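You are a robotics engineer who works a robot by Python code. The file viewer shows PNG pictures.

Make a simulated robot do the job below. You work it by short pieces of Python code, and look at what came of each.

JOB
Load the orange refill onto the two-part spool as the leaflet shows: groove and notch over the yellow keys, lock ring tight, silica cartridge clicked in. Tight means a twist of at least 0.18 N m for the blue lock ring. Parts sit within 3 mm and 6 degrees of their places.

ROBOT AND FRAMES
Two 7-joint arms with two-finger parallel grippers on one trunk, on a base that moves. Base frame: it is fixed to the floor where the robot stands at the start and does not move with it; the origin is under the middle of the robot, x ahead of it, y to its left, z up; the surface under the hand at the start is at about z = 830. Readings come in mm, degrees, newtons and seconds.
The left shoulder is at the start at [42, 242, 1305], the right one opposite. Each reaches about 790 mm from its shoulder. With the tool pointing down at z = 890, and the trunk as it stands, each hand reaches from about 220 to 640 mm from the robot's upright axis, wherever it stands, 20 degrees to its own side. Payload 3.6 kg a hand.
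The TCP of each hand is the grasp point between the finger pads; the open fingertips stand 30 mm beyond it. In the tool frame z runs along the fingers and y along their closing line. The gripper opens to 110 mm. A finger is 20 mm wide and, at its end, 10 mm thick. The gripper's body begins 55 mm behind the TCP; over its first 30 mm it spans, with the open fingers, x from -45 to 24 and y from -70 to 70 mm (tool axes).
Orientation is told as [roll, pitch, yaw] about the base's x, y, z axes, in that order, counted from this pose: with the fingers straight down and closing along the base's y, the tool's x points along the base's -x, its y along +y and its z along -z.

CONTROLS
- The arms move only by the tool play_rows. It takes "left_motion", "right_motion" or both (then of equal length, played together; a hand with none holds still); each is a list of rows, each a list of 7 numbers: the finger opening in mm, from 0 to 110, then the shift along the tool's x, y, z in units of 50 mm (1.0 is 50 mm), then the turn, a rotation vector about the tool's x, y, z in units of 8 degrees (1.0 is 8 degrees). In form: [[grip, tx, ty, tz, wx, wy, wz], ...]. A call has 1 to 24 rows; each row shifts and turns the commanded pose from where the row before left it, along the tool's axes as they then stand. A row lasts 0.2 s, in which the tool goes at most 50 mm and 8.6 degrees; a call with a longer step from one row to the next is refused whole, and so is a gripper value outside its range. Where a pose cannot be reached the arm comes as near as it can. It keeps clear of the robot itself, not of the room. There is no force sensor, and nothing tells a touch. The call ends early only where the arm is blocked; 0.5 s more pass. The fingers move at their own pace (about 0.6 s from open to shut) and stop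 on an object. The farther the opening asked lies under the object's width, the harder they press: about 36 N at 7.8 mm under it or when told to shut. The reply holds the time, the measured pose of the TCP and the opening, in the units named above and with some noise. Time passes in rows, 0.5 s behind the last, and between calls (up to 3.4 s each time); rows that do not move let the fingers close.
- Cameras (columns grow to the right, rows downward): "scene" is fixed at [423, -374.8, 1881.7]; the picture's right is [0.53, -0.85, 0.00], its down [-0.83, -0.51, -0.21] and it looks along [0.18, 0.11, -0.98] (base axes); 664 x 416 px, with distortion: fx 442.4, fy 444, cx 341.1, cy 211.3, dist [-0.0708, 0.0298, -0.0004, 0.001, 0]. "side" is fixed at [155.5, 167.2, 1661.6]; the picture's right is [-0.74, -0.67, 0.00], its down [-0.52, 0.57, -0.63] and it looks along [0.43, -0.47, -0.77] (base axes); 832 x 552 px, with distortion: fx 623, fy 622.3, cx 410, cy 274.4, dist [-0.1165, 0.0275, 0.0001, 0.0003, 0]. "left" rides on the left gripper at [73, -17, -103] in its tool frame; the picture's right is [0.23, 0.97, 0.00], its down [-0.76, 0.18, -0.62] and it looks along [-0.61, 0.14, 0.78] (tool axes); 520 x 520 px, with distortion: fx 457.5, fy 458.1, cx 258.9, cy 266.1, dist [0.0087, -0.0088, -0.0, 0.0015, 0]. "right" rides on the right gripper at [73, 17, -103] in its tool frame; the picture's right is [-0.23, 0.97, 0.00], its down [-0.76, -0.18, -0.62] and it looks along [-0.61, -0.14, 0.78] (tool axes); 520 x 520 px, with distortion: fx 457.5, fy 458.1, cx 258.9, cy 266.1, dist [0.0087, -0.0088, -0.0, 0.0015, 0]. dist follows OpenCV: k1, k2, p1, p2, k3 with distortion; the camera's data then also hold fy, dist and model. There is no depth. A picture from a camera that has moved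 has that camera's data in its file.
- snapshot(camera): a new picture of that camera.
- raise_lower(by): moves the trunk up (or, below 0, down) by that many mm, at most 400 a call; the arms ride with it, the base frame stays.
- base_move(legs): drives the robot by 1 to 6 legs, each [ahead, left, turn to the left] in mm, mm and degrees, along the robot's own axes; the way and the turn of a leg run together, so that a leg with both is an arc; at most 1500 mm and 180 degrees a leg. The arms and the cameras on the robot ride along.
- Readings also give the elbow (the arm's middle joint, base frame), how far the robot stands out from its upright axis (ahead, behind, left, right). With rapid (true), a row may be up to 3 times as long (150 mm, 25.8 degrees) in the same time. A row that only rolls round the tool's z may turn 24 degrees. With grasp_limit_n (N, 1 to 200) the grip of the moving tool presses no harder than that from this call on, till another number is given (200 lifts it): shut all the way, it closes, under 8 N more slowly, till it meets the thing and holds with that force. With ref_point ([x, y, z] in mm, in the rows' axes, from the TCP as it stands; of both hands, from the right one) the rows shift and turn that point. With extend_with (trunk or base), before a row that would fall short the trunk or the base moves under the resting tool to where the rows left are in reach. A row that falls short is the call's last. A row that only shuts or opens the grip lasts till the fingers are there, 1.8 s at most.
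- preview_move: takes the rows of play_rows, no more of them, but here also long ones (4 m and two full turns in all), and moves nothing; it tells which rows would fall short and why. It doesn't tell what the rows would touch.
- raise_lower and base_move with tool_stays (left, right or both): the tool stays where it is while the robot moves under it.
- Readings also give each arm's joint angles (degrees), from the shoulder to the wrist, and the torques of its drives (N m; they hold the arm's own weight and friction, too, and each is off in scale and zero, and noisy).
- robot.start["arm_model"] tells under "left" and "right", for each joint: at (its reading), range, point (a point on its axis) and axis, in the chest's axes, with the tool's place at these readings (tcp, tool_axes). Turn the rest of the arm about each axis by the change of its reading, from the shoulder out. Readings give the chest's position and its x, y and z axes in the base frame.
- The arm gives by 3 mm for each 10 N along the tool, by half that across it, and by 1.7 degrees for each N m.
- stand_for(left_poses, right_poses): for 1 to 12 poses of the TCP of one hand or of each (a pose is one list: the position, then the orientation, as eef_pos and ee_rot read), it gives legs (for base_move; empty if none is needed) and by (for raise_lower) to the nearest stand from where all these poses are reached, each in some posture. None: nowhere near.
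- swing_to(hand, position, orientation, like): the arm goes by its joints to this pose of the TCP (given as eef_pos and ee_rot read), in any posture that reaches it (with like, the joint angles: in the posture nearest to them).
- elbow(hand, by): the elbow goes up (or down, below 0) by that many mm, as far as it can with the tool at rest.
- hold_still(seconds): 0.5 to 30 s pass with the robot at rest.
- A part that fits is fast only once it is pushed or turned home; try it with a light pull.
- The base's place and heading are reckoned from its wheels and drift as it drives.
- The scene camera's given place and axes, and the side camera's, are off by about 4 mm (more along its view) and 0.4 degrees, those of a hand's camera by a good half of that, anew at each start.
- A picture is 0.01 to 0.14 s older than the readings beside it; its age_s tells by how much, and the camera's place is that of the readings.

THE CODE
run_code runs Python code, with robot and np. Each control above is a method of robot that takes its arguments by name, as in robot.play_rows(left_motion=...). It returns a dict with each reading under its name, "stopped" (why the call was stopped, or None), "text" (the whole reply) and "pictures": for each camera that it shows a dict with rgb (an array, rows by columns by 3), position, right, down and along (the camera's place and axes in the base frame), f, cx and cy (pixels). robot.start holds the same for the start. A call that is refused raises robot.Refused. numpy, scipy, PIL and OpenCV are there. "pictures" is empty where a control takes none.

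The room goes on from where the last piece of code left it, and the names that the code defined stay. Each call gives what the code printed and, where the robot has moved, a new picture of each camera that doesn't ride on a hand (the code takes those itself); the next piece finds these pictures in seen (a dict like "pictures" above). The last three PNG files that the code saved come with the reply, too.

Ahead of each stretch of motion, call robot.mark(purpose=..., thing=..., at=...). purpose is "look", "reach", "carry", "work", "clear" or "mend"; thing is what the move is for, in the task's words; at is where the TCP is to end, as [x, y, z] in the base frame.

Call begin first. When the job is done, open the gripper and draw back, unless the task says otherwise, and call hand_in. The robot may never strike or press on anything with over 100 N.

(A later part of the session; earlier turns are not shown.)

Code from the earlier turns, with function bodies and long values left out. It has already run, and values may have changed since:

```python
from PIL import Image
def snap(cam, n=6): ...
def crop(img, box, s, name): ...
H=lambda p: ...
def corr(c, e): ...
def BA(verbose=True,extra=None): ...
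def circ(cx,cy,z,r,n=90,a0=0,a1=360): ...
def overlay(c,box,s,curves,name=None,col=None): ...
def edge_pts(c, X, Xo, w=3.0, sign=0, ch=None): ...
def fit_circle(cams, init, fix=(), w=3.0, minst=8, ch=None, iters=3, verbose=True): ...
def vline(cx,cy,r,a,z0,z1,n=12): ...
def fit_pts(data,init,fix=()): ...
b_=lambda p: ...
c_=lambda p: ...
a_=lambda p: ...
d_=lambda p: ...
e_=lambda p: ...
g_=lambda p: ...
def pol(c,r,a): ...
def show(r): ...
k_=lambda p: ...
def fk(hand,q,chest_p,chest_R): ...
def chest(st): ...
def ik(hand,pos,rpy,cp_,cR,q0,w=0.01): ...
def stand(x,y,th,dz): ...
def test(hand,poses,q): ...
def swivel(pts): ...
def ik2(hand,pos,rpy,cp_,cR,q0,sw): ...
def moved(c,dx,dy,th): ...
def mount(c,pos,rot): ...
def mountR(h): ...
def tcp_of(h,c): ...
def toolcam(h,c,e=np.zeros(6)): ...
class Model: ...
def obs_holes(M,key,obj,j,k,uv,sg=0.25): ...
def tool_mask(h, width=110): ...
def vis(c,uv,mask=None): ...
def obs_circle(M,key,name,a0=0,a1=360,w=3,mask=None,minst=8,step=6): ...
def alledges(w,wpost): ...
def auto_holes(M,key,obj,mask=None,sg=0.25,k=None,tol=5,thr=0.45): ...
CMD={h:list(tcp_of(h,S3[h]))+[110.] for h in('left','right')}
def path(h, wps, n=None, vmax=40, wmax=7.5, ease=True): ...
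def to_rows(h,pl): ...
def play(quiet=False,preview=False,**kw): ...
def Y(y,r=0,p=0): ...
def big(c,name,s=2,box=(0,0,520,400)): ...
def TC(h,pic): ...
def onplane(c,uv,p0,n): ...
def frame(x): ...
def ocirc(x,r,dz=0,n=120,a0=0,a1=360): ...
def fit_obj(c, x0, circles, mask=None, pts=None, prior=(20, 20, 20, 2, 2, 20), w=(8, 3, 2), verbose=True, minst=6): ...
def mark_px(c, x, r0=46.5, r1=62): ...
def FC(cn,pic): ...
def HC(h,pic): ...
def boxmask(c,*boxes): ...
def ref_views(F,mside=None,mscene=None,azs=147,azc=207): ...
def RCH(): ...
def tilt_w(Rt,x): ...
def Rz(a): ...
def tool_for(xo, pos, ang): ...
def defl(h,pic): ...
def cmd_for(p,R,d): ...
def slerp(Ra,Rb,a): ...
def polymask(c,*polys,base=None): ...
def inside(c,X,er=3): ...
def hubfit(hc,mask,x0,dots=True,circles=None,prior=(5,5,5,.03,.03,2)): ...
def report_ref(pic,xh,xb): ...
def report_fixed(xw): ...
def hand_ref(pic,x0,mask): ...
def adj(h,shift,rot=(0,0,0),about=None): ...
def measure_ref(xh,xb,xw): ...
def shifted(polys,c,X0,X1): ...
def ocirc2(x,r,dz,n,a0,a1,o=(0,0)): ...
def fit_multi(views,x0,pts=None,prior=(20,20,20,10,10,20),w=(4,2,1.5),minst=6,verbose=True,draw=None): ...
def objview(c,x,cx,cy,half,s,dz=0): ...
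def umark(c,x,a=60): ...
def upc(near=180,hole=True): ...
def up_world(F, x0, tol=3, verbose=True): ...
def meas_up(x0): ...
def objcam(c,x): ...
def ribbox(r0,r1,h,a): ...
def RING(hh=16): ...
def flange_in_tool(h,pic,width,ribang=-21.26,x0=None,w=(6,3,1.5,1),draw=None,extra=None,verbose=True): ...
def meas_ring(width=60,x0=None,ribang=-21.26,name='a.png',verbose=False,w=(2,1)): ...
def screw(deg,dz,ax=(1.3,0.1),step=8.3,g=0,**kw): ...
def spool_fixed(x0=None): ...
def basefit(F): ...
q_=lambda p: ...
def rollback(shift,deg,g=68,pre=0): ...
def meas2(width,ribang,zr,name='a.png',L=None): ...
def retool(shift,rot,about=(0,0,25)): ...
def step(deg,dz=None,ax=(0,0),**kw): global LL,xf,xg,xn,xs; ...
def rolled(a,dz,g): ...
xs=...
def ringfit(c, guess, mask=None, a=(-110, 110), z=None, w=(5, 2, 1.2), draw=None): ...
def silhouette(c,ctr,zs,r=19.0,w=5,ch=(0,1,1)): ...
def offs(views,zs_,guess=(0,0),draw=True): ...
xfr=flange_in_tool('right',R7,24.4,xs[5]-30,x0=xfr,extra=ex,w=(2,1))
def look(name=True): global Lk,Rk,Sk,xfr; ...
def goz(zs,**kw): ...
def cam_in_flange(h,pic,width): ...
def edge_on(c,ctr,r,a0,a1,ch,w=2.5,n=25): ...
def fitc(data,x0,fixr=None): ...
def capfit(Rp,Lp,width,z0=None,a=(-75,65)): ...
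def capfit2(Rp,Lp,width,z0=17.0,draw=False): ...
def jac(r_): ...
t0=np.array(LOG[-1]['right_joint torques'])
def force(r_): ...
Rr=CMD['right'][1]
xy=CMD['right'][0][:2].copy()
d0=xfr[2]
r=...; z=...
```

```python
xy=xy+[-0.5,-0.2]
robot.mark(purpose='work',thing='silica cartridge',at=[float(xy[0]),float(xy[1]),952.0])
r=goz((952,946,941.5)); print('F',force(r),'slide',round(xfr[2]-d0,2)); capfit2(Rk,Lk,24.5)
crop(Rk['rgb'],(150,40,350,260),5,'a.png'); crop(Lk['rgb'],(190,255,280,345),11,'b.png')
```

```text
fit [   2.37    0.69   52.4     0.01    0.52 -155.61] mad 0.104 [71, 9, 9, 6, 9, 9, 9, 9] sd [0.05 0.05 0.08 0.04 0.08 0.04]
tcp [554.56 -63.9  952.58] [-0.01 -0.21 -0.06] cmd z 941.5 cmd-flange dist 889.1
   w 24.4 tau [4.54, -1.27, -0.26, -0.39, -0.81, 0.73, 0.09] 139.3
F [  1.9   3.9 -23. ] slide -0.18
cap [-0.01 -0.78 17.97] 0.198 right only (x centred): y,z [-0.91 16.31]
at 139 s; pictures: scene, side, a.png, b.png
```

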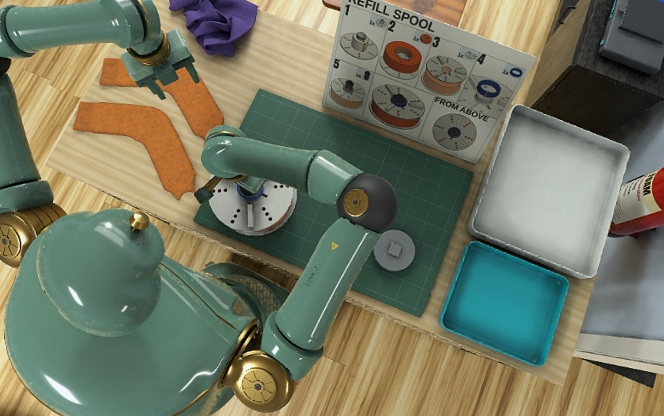

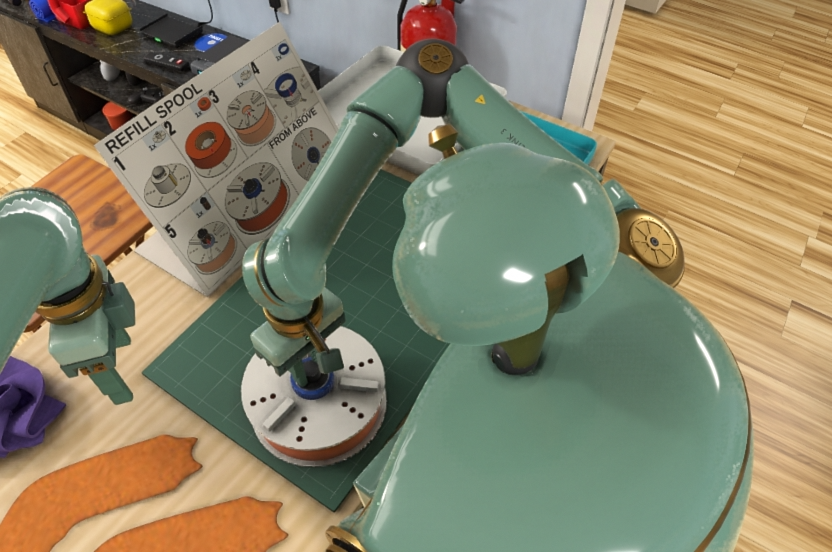

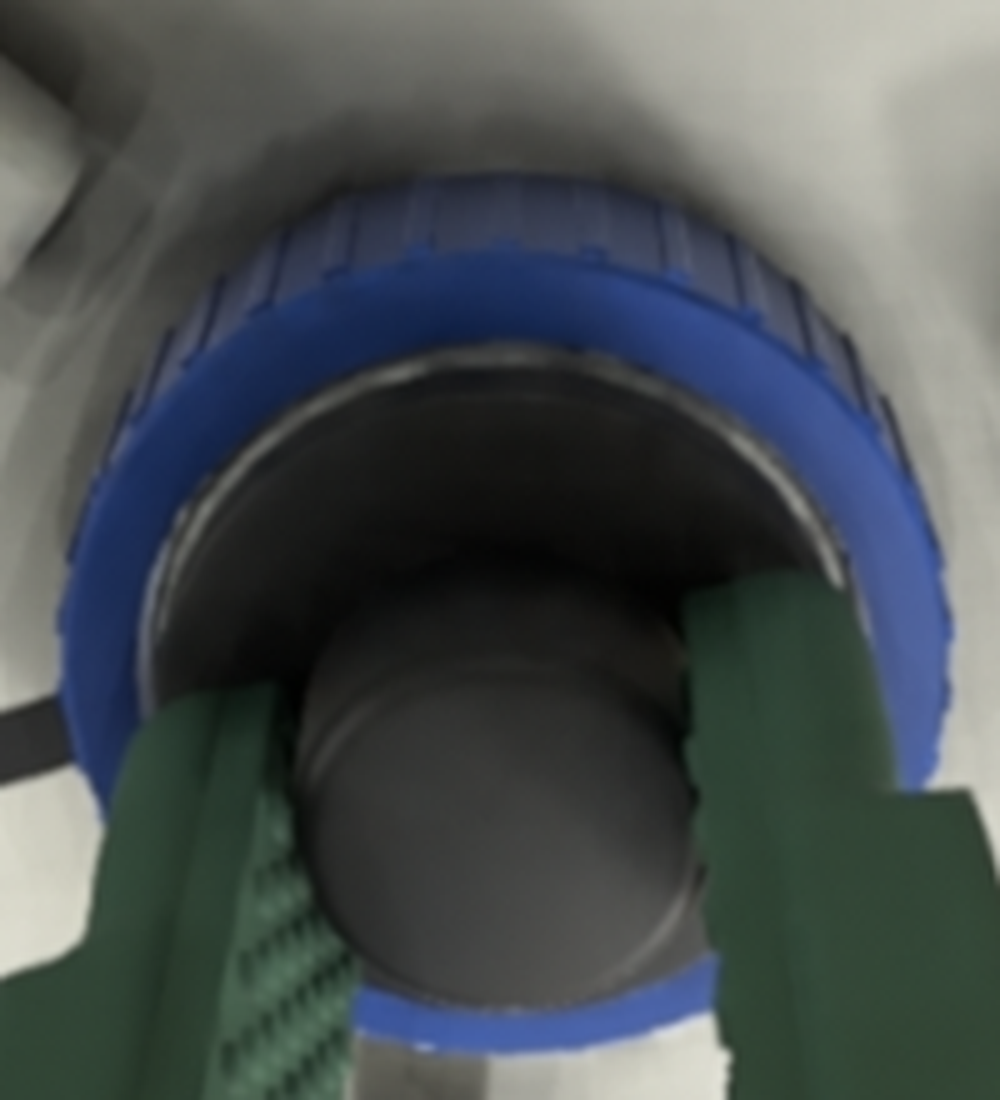

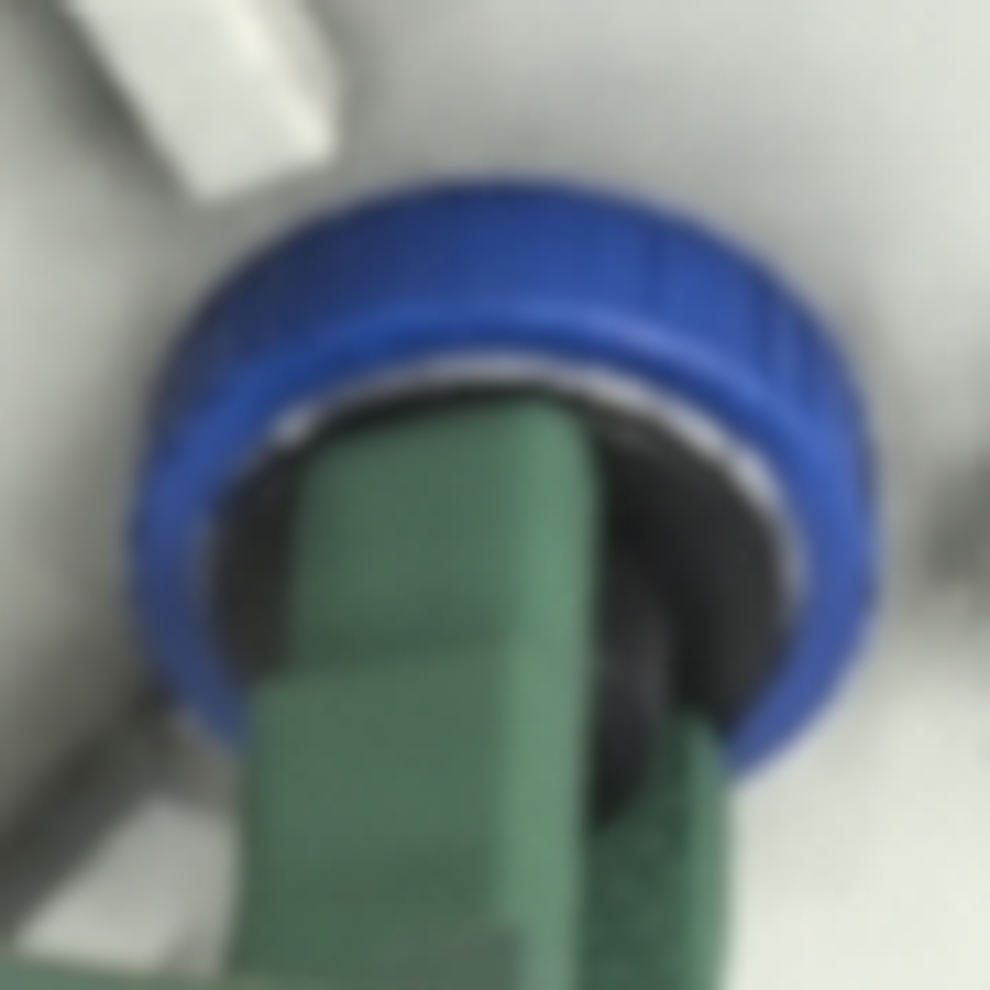

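```python
robot.mark(purpose='clear',thing='silica cartridge',at=[610.0,-230.0,1060.0])
r=play(right=[(np.r_[xy,946],Rr,0),(np.r_[xy,949.5],Rr,0),(np.r_[xy,950],Rr,46),(np.r_[xy,951],Rr,46),(np.r_[xy,958],Rr,46),(np.r_[xy,975],Rr,46),(np.r_[xy,988],Rr,46)])
look(False); capfit2(Rk,Lk,46,z0=16.4,draw=False); xs=spool_fixed(xs)
crop(Rk['rgb'],(130,10,370,230),4.5,'a.png'); crop(Lk['rgb'],(190,255,280,345),11,'b.png'); crop(Sk['rgb'],(280,335,345,405),14,'c.png')
```

```text
right cmd [552.8 -64.  988. ] [0.  0.  0.1] read [553.3, -63.7, 987.8] [0.2, -0.3, 0.2] w 45.4 
   q [127.8, 10.4, -106.2, 112.9, 134.8, -83.9, 123.5] tau [11.2, 1.69, 6.06, -2.41, 0.12, 0.05, -0.01] elbow [570.6, -343.4, 1263.4]
t 141.5 chest [250.0, -92.7, 1135.0]
fit [   3.13    1.07   88.45    0.16    0.3  -155.55] mad 0.121 [142, 8, 8, 8, 2, 8, 8, 8] sd [0.06 0.08 0.05 0.08 0.06 0.06]
tcp [555.44 -64.01 987.58] [ 0.08 -0.24  0.04] cmd z 988.0 cmd-flange dist 899.55
cap [ 0.09 -1.03 18.23] 0.122 right only (x centred): y,z [-1.09 16.47]
upper flange [550.88 -61.66 899.96   0.03  -0.08   5.75] 24 mad 0.039 notch -84.25
at 141 s; pictures: scene, side, a.png, b.png, c.png
```

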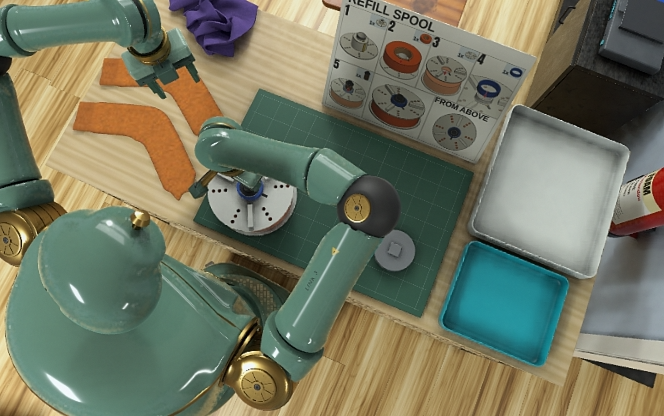

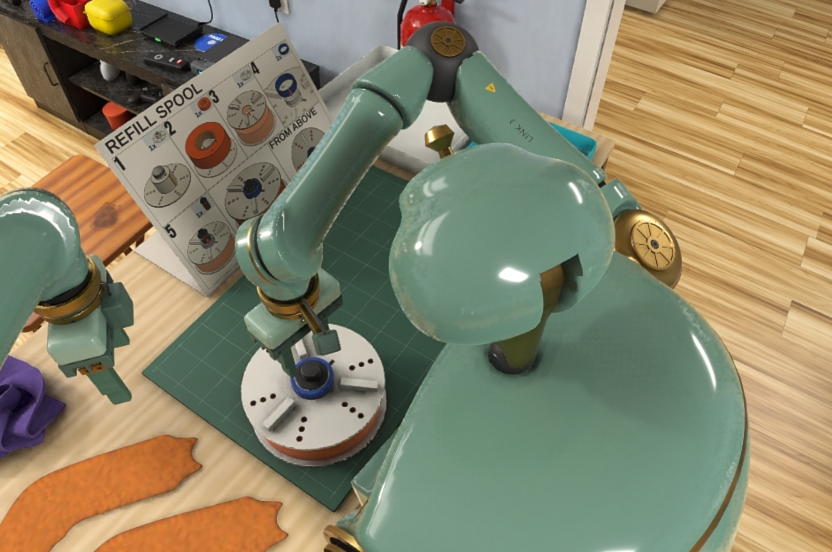

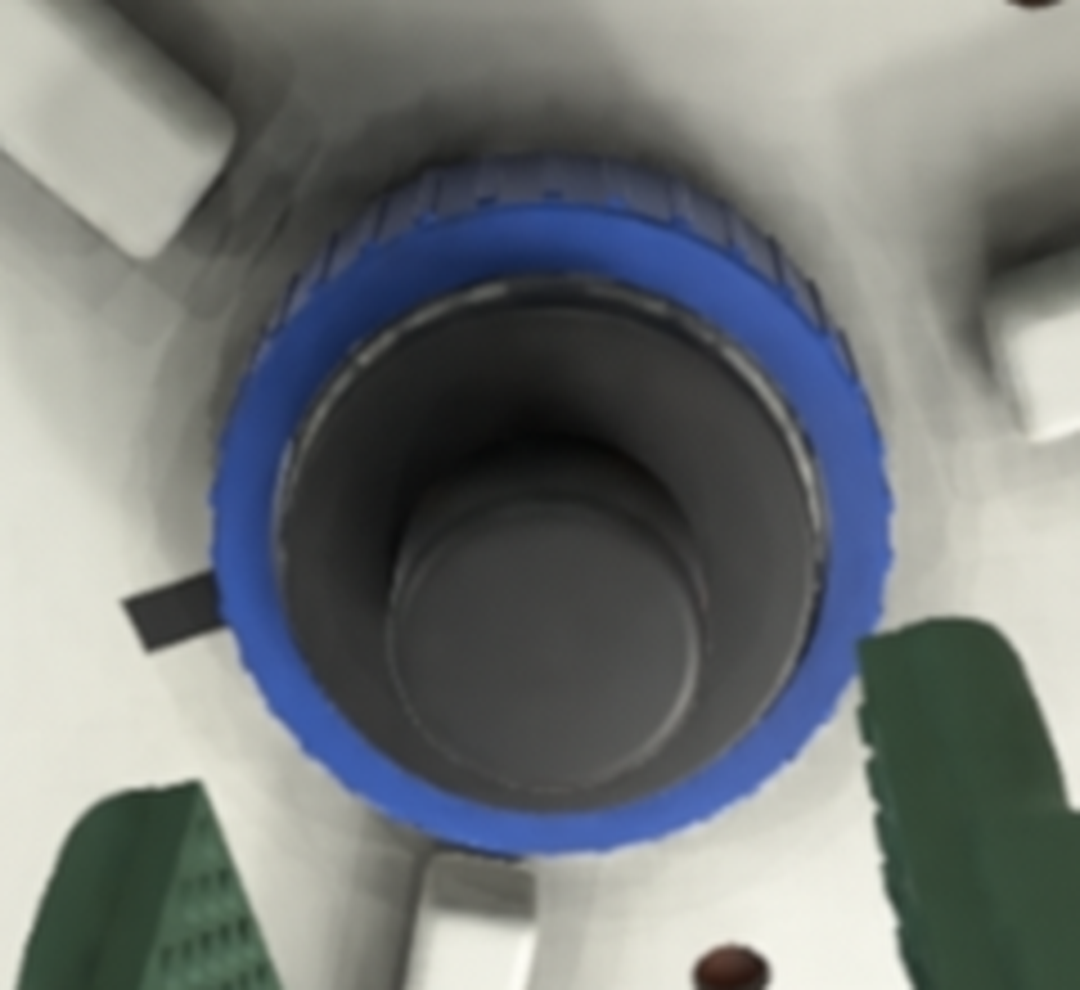

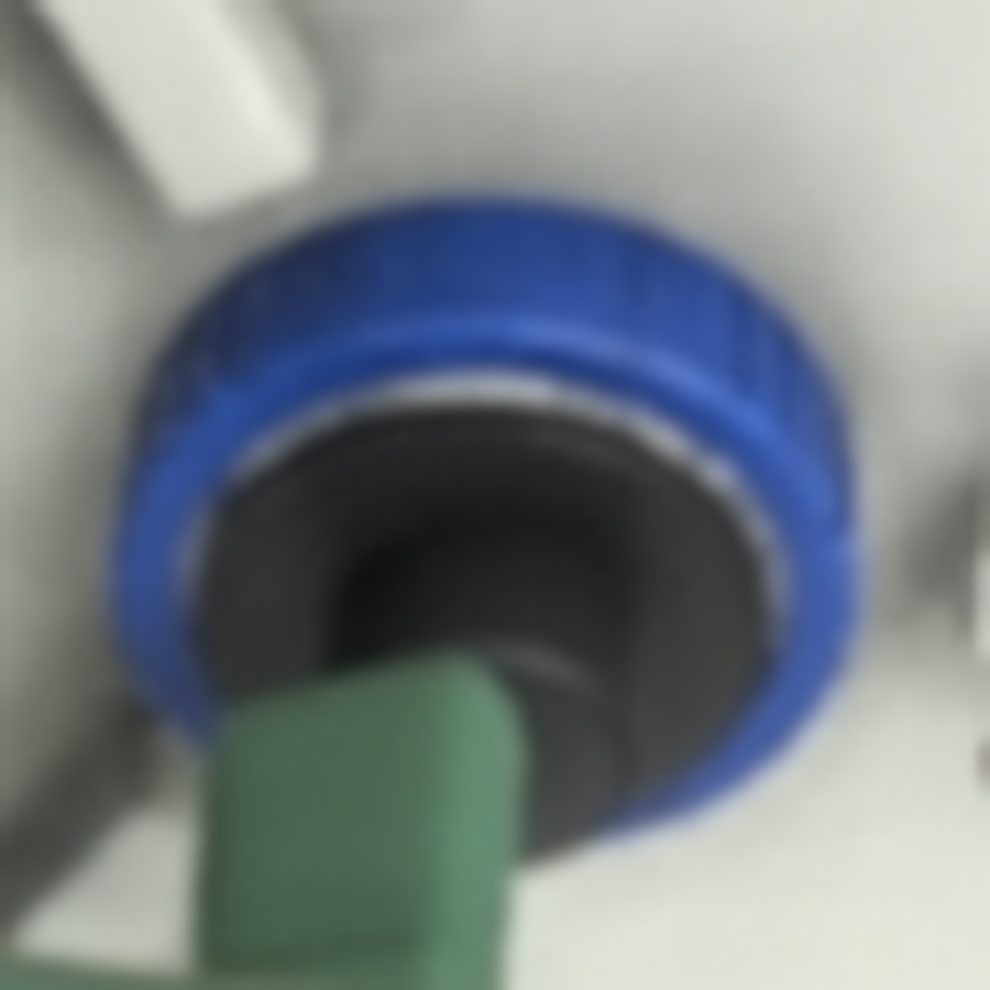

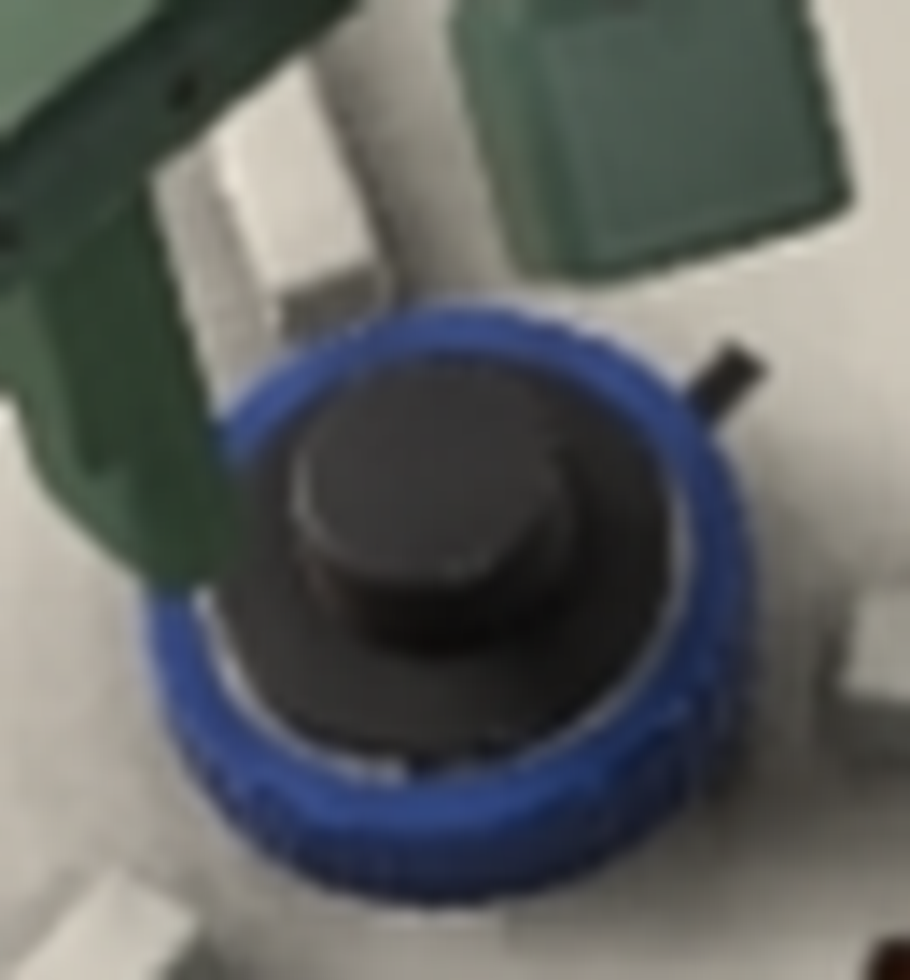

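```python
pl=path('right',[(np.array([556,-72,1012.]),Y(0),46),(np.array([620,-235,1060.]),Y(-8),46)],vmax=40)
txt=robot.preview_move(right_motion=to_rows('right',pl))['text']; print(txt)
if 'every row' in txt:
    r=play(right=pl)
    xs=spool_fixed(xs)
    Sd=snap('side',6); Sc=snap('scene',6); Lf=snap('left',4)
    crop(Sd['rgb'],(225,305,405,480),5.5,'a.png'); crop(Lf['rgb'],(105,145,365,365),4.2,'b.png')
    s0=robot.start['pictures']['scene']['rgb']
    Image.fromarray(np.vstack([s0,Sc['rgb']]).astype(np.uint8)).resize((996,1248),Image.LANCZOS).save('c.png')
```

```text
every row is in reach
right cmd [ 620. -235. 1060.] [ 0.  0. -8.] read [623.6, -235.9, 1059.2] [0.4, -0.3, -8.0] w 45.4 
   q [136.7, 41.6, -109.4, 116.0, 146.2, -100.4, 111.7] tau [12.2, -2.91, 6.18, -2.68, 0.03, 0.01, 0.03] elbow [512.6, -507.5, 1268.9]
t 143.4 chest [249.3, -93.9, 1134.0]
upper flange [550.91 -61.65 899.88   0.07   0.02   5.76] 34 mad 0.04 notch -84.24
at 143 s; pictures: scene, side, a.png, b.png, c.png
```

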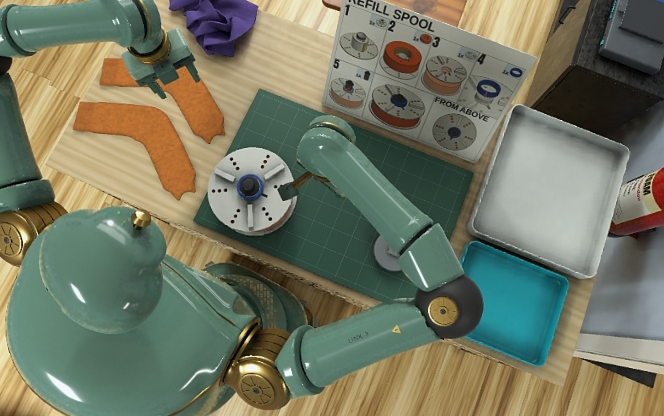

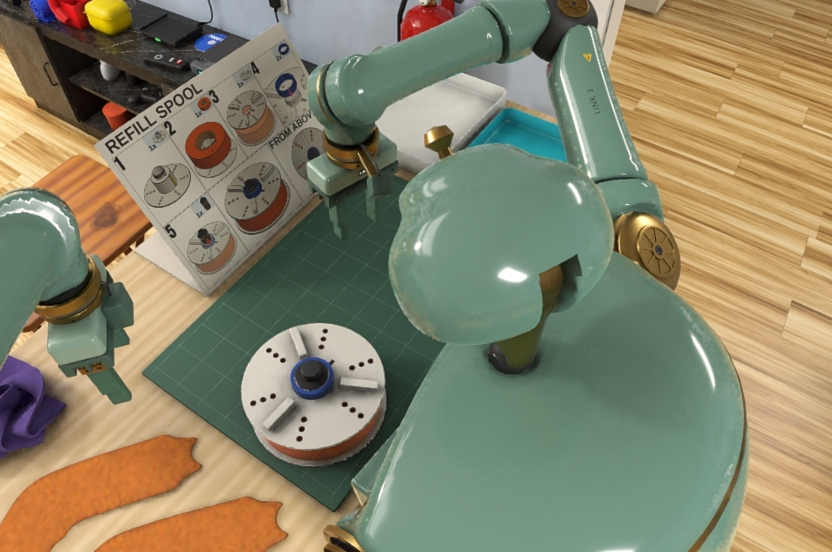

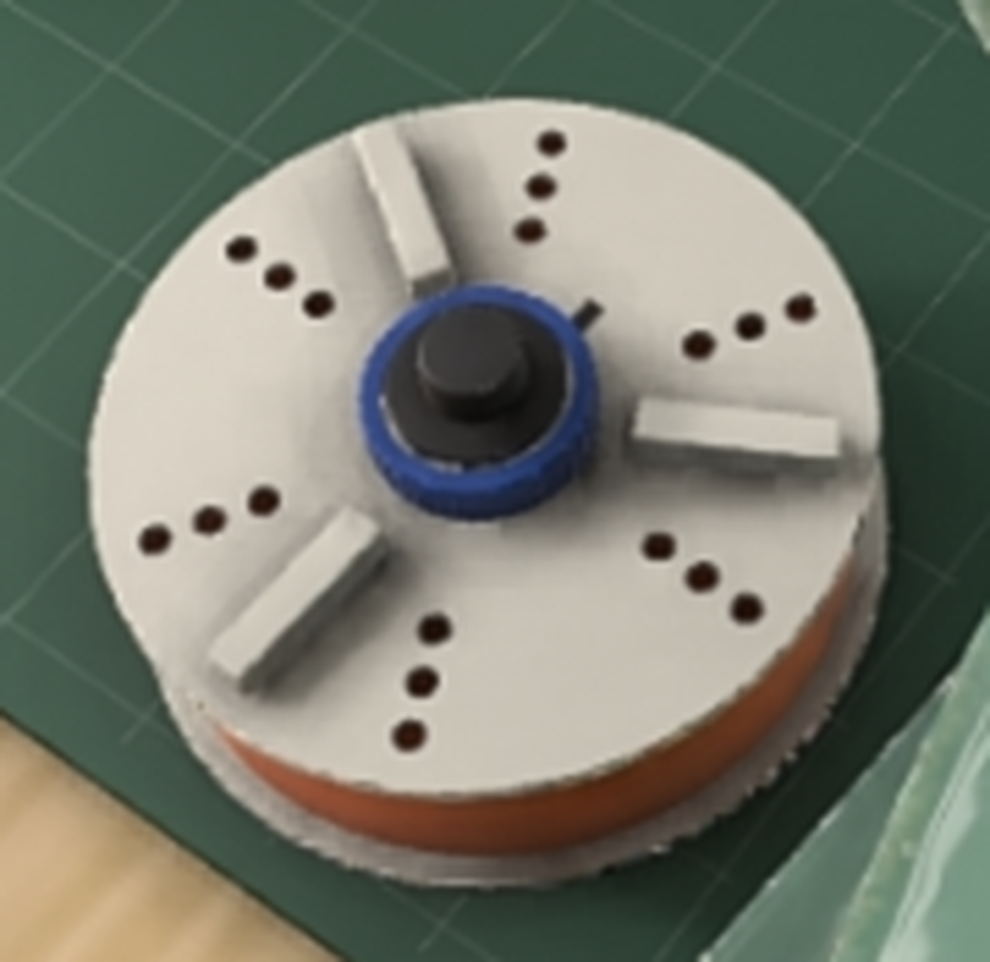

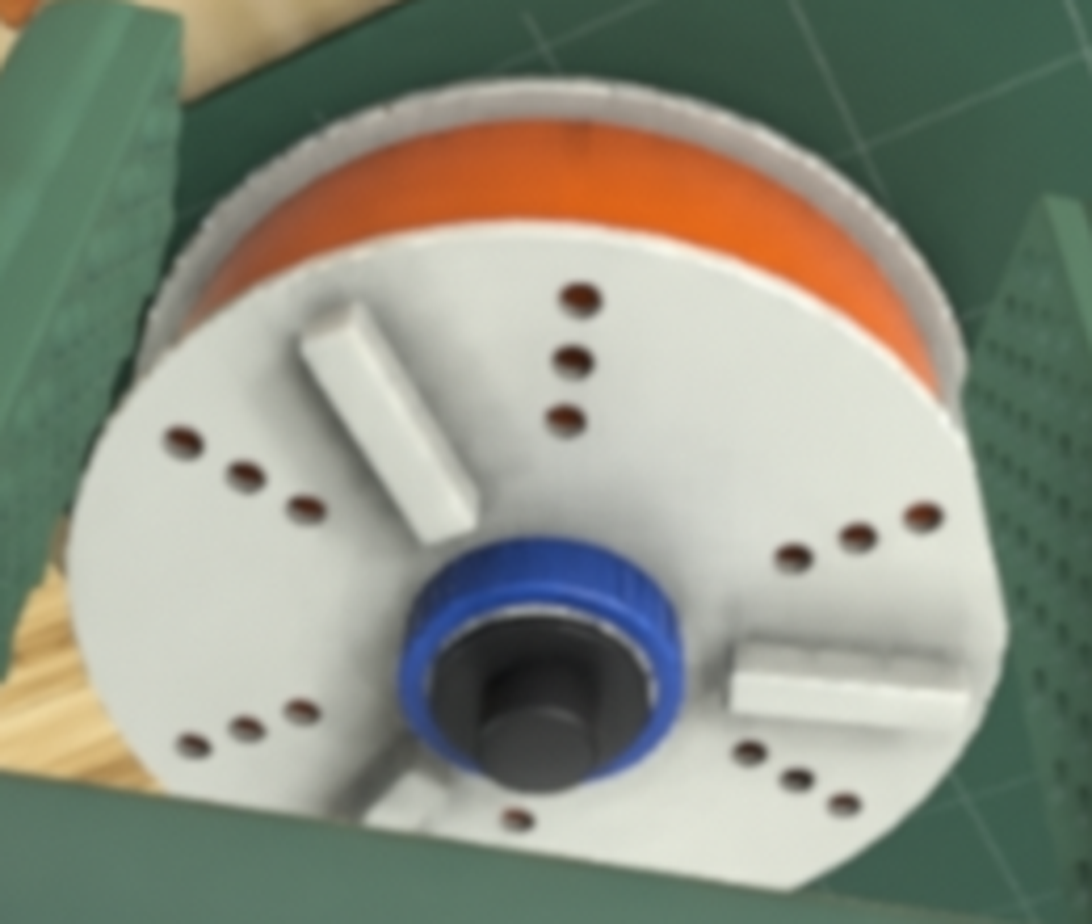

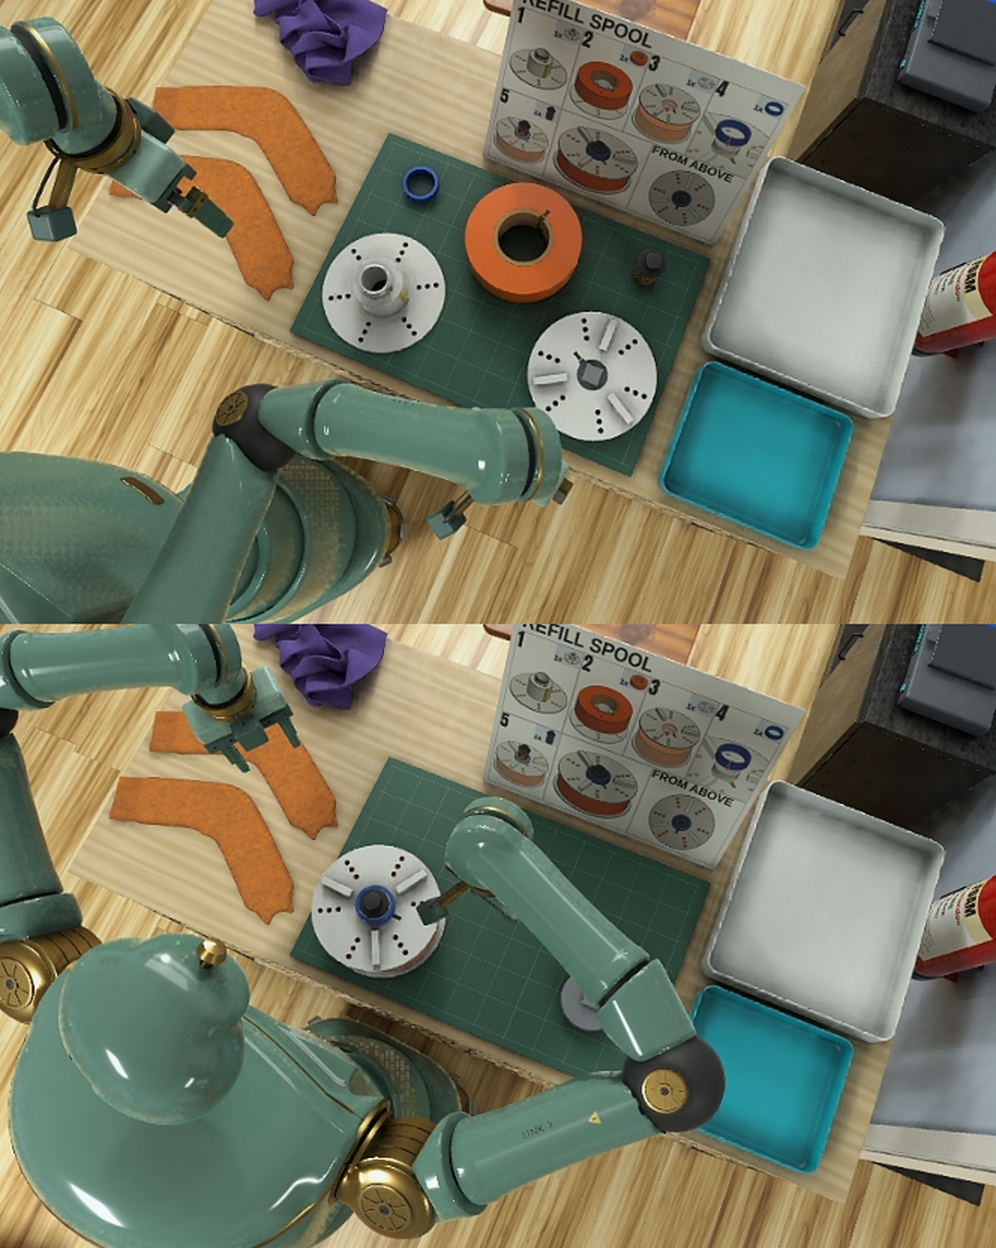

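Request:
hand_in()

```text
Handed in.
```

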